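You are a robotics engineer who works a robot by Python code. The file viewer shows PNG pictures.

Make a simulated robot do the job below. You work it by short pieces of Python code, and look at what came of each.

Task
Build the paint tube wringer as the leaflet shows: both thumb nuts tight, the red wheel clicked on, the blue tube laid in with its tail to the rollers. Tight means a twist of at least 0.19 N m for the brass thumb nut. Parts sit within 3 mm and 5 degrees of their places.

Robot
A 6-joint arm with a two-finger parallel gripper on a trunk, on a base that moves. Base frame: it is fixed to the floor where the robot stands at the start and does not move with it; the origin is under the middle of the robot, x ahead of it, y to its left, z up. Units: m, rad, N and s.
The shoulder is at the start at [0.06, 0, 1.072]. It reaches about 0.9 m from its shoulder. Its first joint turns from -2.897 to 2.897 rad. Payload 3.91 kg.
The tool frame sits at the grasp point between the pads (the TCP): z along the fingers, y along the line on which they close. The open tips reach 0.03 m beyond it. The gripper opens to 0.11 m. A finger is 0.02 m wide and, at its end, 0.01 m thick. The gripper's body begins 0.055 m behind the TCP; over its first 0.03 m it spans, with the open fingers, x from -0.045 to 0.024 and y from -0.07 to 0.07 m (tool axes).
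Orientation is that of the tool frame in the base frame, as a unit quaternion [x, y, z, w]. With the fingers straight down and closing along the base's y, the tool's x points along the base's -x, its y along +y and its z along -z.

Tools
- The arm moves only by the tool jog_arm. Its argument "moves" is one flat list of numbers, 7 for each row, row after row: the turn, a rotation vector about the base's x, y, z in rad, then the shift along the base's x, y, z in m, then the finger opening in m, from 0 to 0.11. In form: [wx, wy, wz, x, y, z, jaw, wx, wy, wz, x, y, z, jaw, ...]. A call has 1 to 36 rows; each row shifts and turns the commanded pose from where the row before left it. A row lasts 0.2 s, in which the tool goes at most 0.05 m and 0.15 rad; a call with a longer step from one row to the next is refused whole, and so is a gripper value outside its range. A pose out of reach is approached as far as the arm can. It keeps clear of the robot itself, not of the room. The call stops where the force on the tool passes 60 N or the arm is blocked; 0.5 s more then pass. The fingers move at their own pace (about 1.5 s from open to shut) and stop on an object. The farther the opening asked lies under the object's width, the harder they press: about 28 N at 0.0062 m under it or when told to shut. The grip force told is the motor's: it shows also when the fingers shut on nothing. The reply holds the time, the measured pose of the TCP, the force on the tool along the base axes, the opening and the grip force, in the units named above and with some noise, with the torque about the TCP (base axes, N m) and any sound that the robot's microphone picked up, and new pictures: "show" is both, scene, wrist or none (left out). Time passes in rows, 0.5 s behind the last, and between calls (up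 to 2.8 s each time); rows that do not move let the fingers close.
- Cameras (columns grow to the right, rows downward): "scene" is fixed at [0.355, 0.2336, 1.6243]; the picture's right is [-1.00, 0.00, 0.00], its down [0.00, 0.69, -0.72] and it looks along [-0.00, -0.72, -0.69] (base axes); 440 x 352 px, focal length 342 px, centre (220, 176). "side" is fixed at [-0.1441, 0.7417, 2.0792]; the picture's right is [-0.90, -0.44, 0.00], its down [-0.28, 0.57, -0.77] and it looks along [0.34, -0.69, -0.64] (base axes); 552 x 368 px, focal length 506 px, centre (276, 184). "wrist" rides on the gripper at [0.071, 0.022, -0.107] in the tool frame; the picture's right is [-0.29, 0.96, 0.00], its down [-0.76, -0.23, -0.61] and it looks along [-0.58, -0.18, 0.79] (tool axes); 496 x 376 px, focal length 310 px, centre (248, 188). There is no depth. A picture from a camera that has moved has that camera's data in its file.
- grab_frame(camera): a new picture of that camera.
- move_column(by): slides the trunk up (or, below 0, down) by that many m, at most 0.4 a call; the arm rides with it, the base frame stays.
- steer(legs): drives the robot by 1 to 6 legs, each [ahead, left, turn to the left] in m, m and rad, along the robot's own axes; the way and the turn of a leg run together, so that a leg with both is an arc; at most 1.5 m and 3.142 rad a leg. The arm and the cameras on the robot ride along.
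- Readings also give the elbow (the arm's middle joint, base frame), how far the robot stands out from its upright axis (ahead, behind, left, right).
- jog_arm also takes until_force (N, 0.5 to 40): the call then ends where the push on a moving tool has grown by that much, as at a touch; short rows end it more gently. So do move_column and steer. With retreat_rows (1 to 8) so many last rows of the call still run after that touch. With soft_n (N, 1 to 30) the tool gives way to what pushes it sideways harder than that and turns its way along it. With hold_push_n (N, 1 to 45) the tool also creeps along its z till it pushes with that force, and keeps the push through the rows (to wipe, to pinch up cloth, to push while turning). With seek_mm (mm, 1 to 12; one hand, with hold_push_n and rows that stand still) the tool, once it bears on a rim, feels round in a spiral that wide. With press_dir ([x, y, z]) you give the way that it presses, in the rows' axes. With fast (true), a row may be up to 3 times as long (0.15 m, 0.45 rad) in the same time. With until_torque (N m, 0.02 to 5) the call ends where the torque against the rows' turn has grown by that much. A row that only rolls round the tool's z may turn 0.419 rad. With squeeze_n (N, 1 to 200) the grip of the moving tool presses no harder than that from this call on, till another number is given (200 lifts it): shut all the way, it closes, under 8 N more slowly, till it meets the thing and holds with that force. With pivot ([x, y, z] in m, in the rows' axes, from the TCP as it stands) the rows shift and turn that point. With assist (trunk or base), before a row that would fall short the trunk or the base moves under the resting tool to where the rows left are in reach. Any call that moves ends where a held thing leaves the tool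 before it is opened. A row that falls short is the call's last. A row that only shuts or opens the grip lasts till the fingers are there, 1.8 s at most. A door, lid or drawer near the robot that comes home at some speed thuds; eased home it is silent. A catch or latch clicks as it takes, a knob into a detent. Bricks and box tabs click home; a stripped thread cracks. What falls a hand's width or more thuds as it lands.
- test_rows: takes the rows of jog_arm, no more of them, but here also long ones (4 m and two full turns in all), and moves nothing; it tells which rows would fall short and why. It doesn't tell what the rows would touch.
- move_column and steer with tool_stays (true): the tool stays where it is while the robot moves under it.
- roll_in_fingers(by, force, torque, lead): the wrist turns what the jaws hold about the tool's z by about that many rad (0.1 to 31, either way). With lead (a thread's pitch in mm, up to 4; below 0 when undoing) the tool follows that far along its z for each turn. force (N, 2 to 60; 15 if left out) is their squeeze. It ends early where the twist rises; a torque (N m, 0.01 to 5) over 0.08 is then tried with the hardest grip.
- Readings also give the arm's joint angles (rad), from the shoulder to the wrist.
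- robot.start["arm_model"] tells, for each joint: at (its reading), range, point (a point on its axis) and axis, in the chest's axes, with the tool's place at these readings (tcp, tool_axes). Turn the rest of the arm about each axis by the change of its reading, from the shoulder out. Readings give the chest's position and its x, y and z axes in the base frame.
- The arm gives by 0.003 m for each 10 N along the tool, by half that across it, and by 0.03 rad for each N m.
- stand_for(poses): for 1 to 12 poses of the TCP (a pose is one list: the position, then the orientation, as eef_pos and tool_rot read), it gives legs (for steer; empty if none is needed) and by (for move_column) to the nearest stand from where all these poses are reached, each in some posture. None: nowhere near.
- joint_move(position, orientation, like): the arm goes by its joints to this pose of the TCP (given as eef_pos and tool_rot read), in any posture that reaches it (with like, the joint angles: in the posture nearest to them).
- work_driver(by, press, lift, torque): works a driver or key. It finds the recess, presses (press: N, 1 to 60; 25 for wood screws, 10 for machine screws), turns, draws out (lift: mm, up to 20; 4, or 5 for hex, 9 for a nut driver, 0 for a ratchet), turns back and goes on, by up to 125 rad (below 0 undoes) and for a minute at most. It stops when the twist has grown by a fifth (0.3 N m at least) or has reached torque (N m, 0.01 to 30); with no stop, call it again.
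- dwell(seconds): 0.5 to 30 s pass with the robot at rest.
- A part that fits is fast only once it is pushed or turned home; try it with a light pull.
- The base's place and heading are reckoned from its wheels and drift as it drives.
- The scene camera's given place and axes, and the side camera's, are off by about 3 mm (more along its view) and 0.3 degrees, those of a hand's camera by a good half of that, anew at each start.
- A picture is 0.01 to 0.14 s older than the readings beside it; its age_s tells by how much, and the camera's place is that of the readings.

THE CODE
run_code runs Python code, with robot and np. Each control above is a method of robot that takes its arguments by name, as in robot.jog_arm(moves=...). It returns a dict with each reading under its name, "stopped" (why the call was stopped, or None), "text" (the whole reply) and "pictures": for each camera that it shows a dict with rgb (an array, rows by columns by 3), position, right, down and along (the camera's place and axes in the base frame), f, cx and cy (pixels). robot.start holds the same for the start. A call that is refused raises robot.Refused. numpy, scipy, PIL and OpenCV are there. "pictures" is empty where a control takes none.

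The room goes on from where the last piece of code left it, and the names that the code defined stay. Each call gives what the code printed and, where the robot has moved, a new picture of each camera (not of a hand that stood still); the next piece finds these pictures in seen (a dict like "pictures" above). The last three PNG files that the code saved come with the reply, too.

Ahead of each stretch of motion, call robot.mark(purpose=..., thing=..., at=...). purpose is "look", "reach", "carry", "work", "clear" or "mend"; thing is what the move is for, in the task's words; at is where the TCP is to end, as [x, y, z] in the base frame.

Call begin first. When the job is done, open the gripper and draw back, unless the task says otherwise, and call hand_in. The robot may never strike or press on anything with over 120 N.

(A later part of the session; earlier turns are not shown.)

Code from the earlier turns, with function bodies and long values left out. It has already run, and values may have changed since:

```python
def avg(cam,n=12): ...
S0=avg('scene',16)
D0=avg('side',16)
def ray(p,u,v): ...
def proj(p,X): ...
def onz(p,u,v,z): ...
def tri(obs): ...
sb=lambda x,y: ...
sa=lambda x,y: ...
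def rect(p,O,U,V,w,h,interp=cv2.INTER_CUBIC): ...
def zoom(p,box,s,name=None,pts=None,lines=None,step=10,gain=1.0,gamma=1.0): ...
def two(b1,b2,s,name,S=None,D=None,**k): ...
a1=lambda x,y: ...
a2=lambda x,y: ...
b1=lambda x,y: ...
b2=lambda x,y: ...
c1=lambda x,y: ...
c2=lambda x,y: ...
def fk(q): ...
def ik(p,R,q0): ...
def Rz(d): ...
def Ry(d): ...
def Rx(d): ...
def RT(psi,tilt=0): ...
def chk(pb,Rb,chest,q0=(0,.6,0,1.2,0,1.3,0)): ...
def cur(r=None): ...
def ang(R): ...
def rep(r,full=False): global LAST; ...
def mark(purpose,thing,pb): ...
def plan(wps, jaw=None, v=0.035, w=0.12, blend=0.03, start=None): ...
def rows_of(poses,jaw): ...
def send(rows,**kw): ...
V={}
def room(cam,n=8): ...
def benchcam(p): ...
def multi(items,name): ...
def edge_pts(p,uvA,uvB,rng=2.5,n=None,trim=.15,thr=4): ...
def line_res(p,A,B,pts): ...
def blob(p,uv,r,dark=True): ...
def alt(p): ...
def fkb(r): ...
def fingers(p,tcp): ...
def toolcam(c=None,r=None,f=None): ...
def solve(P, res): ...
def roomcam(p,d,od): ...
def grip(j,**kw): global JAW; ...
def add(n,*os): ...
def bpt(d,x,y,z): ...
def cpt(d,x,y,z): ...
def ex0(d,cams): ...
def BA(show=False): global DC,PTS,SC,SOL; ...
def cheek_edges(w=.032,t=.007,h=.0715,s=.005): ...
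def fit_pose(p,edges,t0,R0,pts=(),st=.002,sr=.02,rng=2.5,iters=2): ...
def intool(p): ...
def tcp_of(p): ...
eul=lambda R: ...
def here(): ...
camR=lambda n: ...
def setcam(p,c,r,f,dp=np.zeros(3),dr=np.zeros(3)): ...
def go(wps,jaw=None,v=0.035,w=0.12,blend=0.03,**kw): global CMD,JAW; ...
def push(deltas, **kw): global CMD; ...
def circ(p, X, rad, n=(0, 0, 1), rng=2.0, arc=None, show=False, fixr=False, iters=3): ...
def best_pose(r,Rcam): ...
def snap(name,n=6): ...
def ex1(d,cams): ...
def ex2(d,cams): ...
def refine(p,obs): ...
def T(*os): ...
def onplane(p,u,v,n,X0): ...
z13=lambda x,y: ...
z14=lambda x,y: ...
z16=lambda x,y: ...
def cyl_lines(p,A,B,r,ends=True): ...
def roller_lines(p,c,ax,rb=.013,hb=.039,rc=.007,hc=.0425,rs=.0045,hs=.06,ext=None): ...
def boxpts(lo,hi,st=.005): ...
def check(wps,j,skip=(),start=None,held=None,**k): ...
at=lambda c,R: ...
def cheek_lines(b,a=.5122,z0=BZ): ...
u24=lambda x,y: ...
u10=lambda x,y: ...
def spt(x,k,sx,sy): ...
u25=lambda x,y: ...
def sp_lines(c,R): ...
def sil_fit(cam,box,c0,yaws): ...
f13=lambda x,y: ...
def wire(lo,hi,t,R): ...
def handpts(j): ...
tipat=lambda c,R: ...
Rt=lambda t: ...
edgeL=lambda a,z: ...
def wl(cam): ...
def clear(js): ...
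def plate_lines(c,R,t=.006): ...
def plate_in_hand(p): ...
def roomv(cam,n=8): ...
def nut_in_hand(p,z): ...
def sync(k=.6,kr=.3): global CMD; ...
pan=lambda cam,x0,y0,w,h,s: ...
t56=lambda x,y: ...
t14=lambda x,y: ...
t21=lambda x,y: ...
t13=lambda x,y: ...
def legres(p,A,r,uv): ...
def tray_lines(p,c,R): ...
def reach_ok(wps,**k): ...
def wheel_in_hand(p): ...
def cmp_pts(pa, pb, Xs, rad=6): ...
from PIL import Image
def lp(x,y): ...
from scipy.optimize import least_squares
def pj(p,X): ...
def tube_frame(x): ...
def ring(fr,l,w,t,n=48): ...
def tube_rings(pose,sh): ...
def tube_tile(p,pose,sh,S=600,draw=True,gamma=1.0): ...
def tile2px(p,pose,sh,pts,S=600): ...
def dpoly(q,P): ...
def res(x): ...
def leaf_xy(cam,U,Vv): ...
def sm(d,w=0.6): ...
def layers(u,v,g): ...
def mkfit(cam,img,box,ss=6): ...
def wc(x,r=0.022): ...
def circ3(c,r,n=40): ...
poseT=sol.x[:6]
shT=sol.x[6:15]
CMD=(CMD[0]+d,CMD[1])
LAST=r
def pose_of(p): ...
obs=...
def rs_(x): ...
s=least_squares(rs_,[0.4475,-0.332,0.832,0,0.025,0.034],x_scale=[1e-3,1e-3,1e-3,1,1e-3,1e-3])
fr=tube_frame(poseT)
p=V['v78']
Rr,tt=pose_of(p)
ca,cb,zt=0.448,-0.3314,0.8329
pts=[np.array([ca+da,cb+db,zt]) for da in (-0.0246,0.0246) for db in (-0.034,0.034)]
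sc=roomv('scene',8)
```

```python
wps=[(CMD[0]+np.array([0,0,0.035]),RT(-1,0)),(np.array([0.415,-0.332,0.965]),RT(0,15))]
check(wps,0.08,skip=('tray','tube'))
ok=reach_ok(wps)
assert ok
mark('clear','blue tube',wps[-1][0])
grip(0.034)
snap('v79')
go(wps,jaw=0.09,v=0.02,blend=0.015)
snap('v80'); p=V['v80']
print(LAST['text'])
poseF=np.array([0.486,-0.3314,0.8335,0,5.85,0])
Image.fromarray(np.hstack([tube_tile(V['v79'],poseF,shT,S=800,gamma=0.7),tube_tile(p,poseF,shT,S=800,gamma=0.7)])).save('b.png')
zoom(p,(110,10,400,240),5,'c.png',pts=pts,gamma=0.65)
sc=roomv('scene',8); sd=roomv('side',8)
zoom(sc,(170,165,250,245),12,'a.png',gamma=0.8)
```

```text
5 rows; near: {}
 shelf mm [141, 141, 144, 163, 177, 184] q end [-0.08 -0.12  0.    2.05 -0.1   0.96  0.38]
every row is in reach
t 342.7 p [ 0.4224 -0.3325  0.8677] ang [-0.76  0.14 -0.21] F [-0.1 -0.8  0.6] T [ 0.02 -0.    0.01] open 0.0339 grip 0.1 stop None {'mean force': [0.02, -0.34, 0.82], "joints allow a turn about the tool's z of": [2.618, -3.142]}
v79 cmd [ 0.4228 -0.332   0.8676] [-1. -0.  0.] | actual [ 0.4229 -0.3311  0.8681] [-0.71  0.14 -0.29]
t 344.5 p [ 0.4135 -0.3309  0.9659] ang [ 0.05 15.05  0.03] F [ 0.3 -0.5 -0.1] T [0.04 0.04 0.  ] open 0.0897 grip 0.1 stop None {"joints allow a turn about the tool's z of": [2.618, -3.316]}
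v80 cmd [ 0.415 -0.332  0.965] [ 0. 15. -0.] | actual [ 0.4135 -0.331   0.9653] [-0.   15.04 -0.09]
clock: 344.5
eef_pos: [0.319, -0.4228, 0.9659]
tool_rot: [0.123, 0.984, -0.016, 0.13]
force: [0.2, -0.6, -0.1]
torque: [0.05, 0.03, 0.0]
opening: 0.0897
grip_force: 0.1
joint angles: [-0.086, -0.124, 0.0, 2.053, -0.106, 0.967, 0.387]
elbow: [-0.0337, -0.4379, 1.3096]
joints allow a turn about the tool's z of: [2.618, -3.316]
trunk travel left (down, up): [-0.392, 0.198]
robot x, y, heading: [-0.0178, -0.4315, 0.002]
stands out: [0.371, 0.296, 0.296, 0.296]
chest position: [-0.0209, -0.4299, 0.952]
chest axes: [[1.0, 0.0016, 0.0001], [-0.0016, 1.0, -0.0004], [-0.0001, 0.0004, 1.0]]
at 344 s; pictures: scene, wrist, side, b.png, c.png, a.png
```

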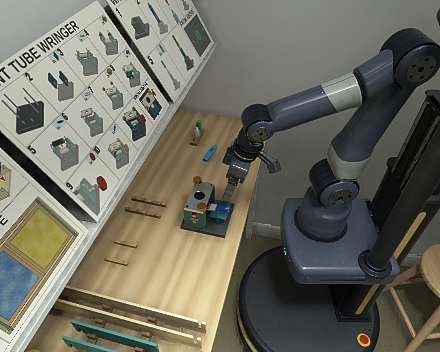

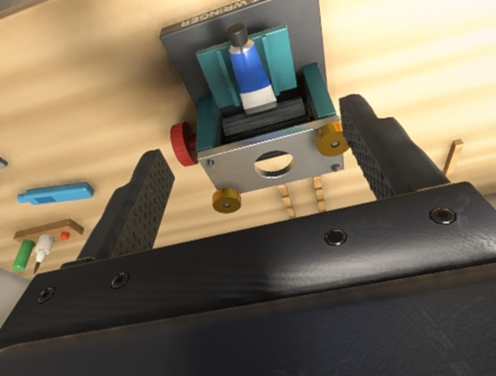

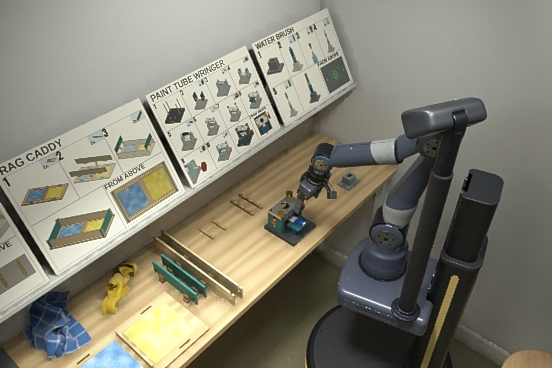

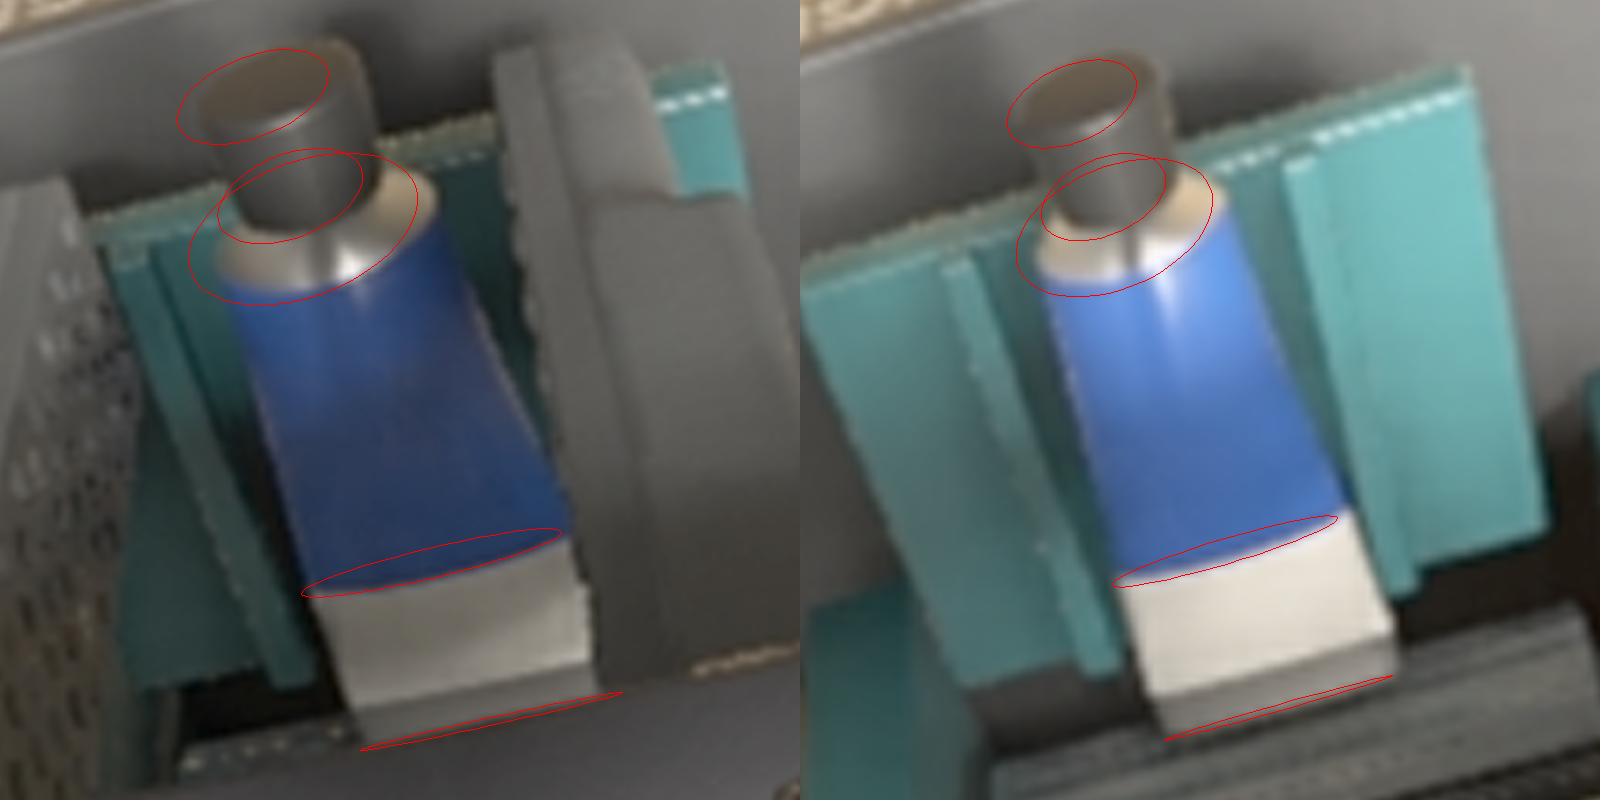

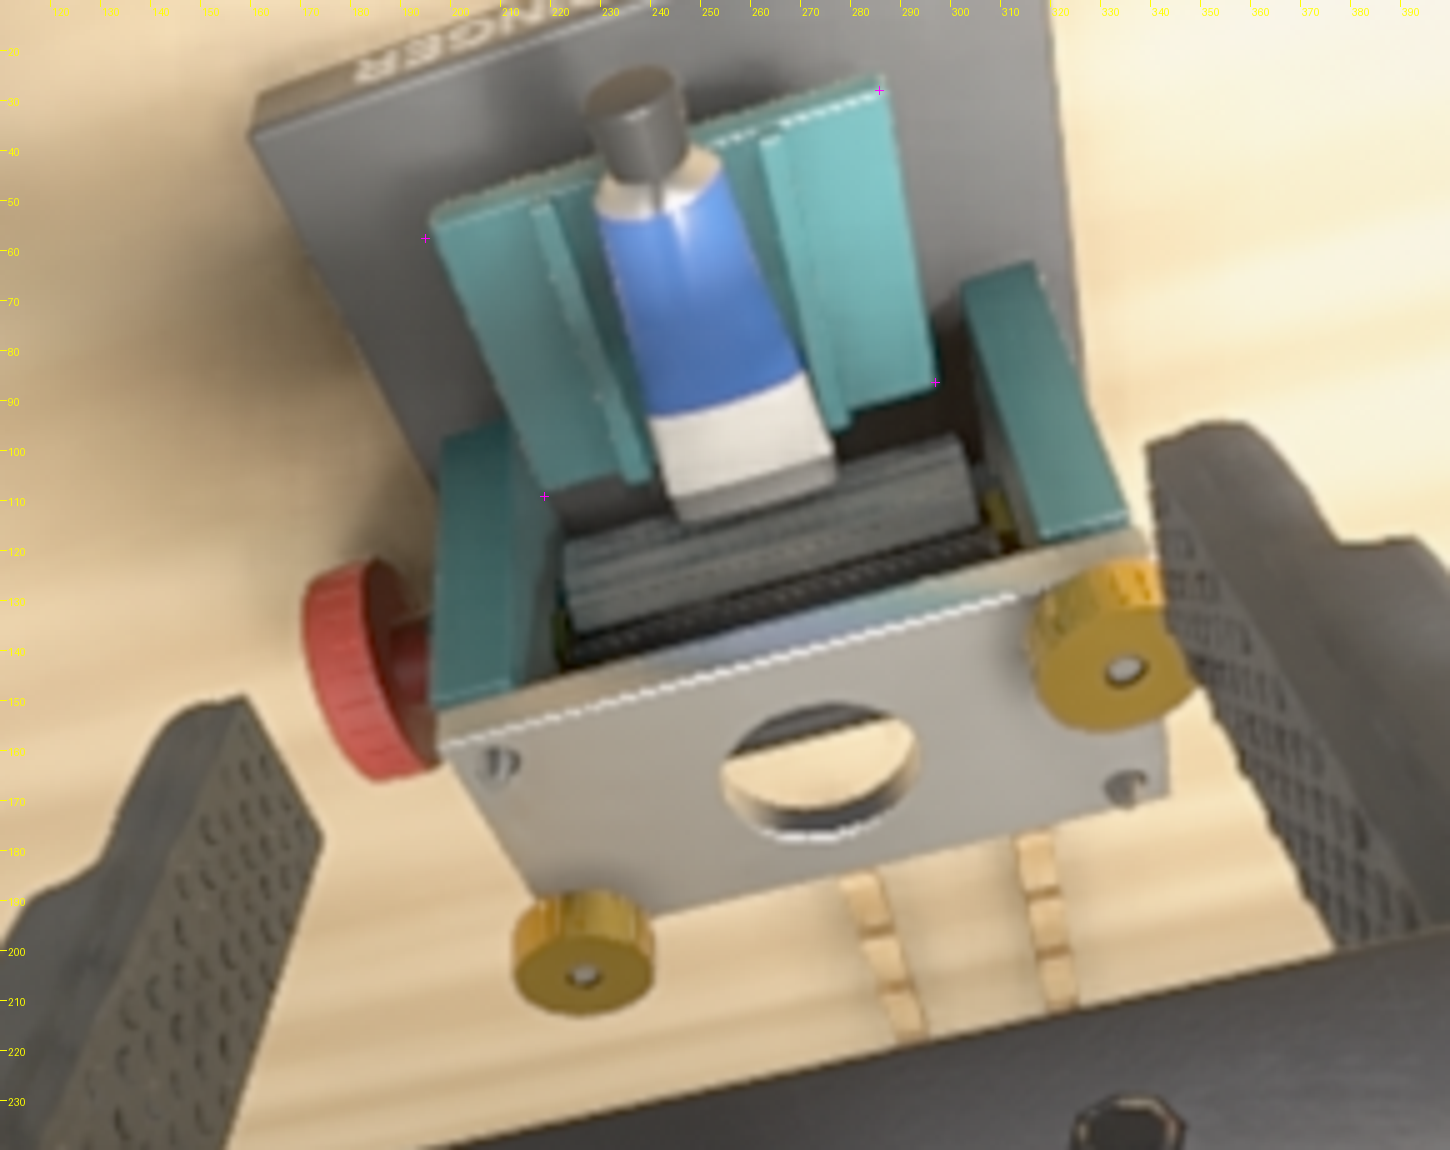

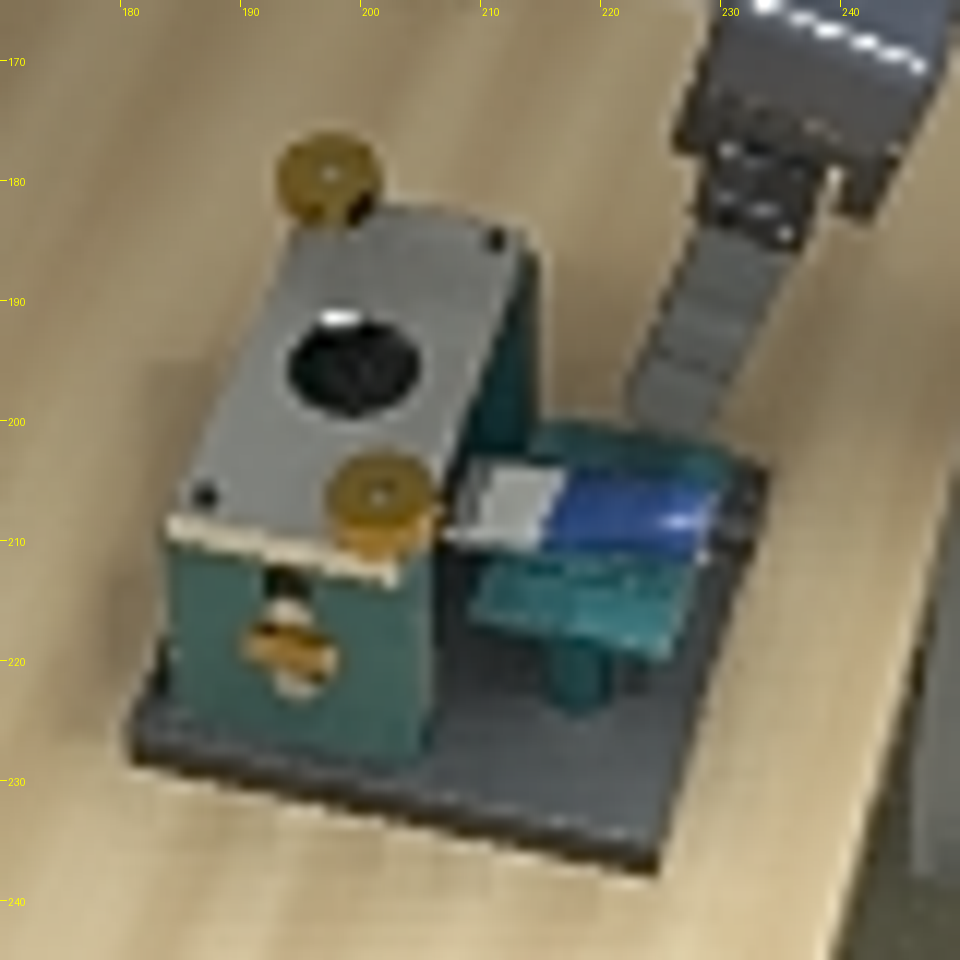

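```python
pk79=[[(364,748)],[(310,592),(440,578),(570,533)],[(222,280),(280,293),(340,284),(400,254),(438,212)],[(240,212),(275,234),(330,224),(378,180)],[(200,105),(250,58),(320,40),(358,62),(285,115)]]
pk80=[[(368,740),(598,670)],[(316,578),(435,556),(552,508)],[(240,270),(290,282),(350,273),(400,243),(428,205)],[(258,210),(290,233),(340,218),(374,175)],[(226,115),(265,68),(325,52),(360,72),(300,123)]]
PF={'v79':[tile2px(V['v79'],poseF,shT,q,S=800) for q in pk79],'v80':[tile2px(V['v80'],poseF,shT,q,S=800) for q in pk80]}
def resF(x):
    out=[]; rs=tube_rings(x,shT)
    for k in PF:
        for i,(r,qs) in enumerate(zip(rs,PF[k])):
            P=pj(V[k],r)
            for m,q in enumerate(qs):
                if i<2 and (m==0 or m==len(qs)-1):
                    D=P[[0,24]]-q; out+=list(D[np.argmin((D*D).sum(1))])
                else: out+=list(dpoly(q,P))
    return np.array(out)
s=least_squares(resF,poseF,x_scale=[1e-3]*3+[1]*3); print('tube',s.x,np.std(s.fun)); f2=tube_frame(s.x); print('tube mid',f2[0]+f2[1]*0.0385)
p=V['v80']
cs=[onz(p,*uv,0.8329) for uv in ((196,56),(287,28),(297,87.3),(218.5,108.5))]; print('tray',np.mean(cs,0),cs)
def ringb(a,b,z,r,n=24):
    th=np.linspace(0,2*np.pi,n,endpoint=False); return list(np.c_[a+r*np.cos(th),b+0*th,z+r*np.sin(th)])
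b0=np.mean(cs,0)[1]
pts2=ringb(0.5122,b0-0.038,0.8205,0.014)+ringb(0.5122,b0+0.038,0.8205,0.014)+ringb(0.5122,b0-0.038,0.849,0.014)+ringb(0.5122,b0+0.038,0.849,0.014)+ringb(0.5122,b0-0.087,0.8205,0.022)
zoom(p,(160,80,340,170),9,'c.png',pts=pts2,gamma=0.5)
sd=roomv('side',8)
Image.fromarray(np.vstack([D0['rgb'],sd['rgb']]).astype(np.uint8)).resize((1104,1472),Image.LANCZOS).save('a.png')
Image.fromarray(np.hstack([S0['rgb'][100:,60:280],sc['rgb'][100:,60:280]]).astype(np.uint8)).resize((1760,1008),Image.LANCZOS).save('b.png')
```

```text
tube [ 0.4857 -0.3309  0.8339 -1.0609  5.3436 -1.0378] 0.39171255743582684
tube mid [ 0.4474 -0.3301  0.8375]
tray [ 0.4477 -0.331   0.8329] [array([ 0.4224, -0.3643,  0.8329]), array([ 0.4236, -0.2966,  0.8329]), array([ 0.4732, -0.2976,  0.8329]), array([ 0.4717, -0.3654,  0.8329])]
at 344 s; pictures: c.png, a.png, b.png
```

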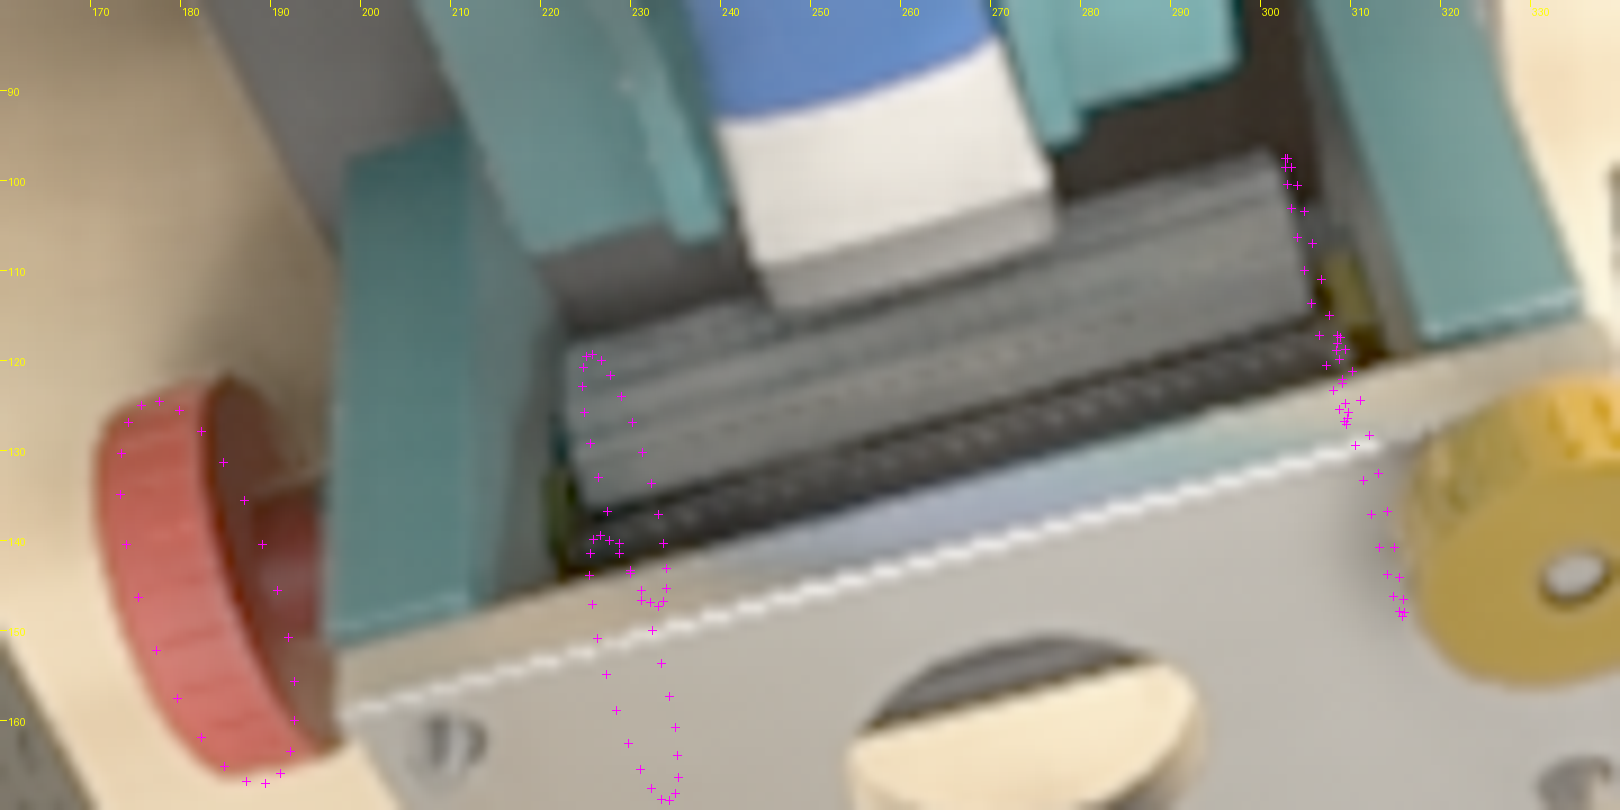

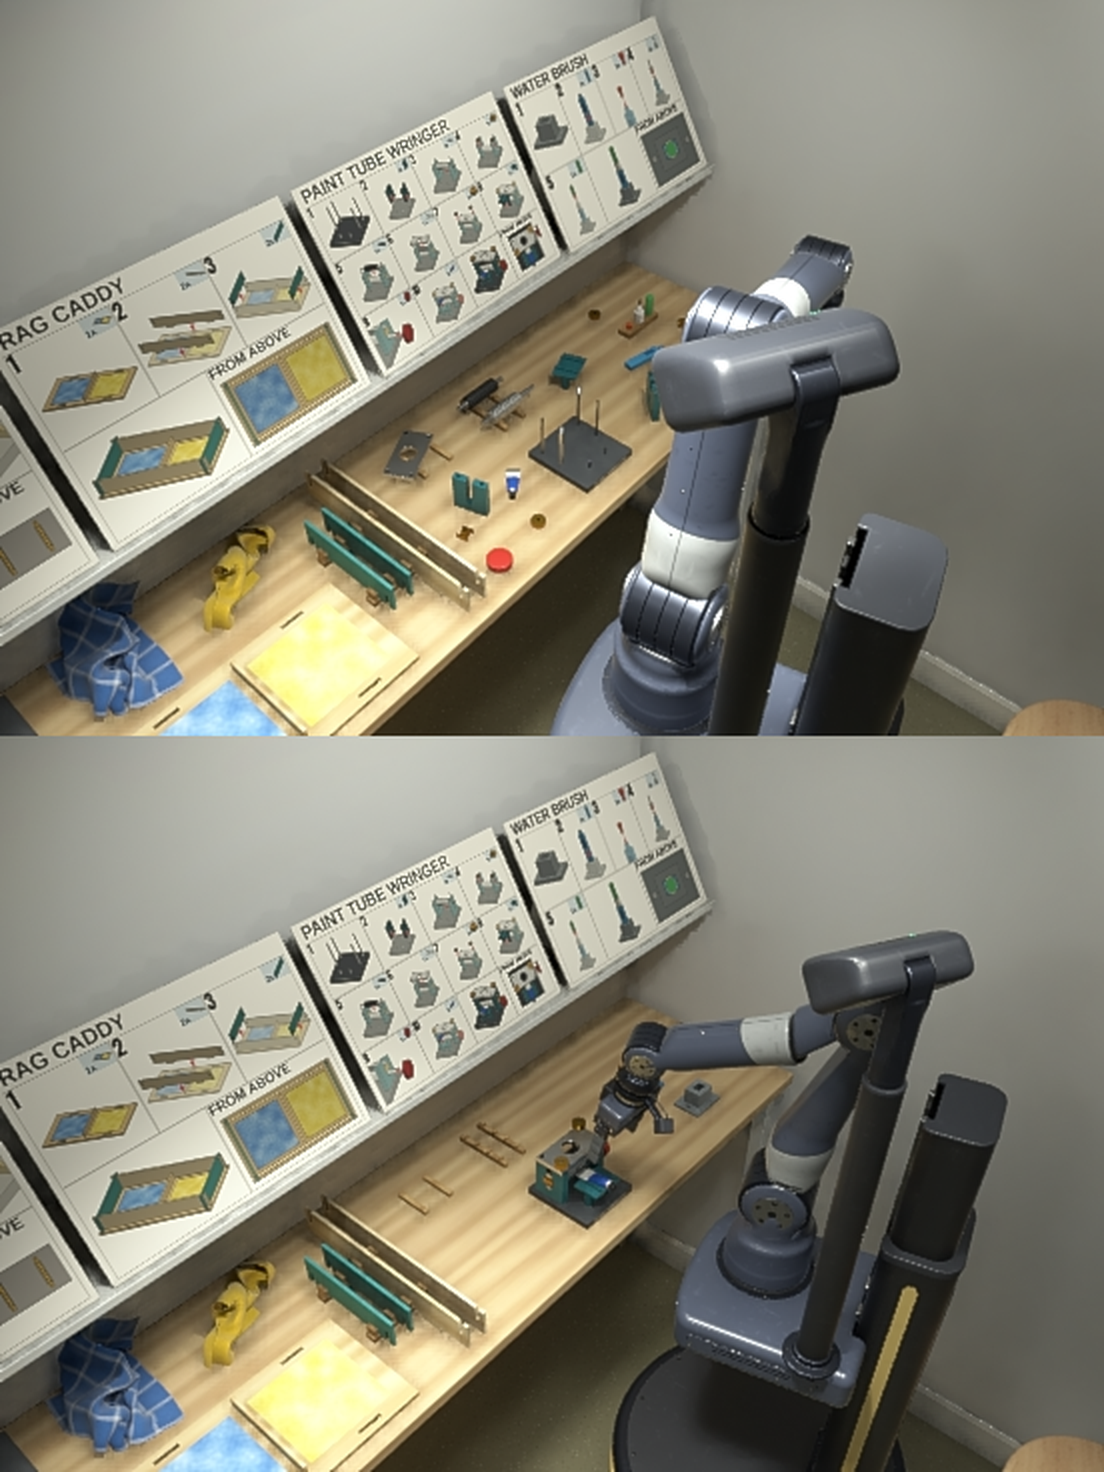

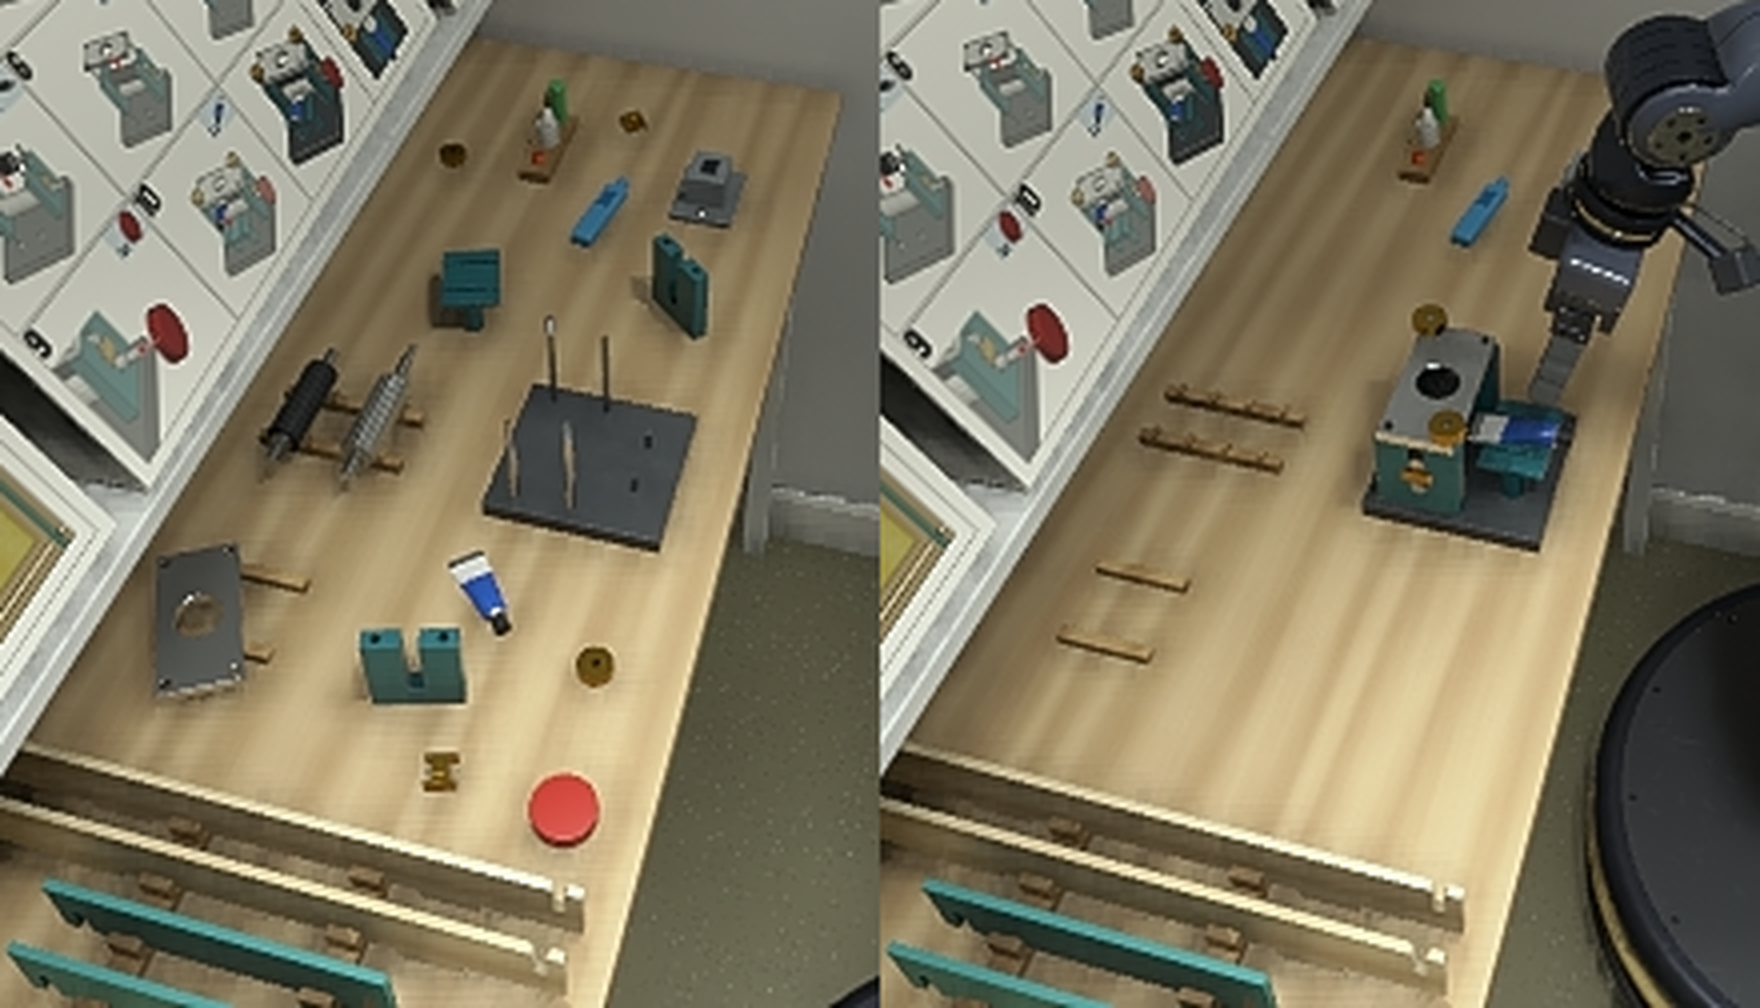

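Request:
hand_in()

```text
Handed in.
```

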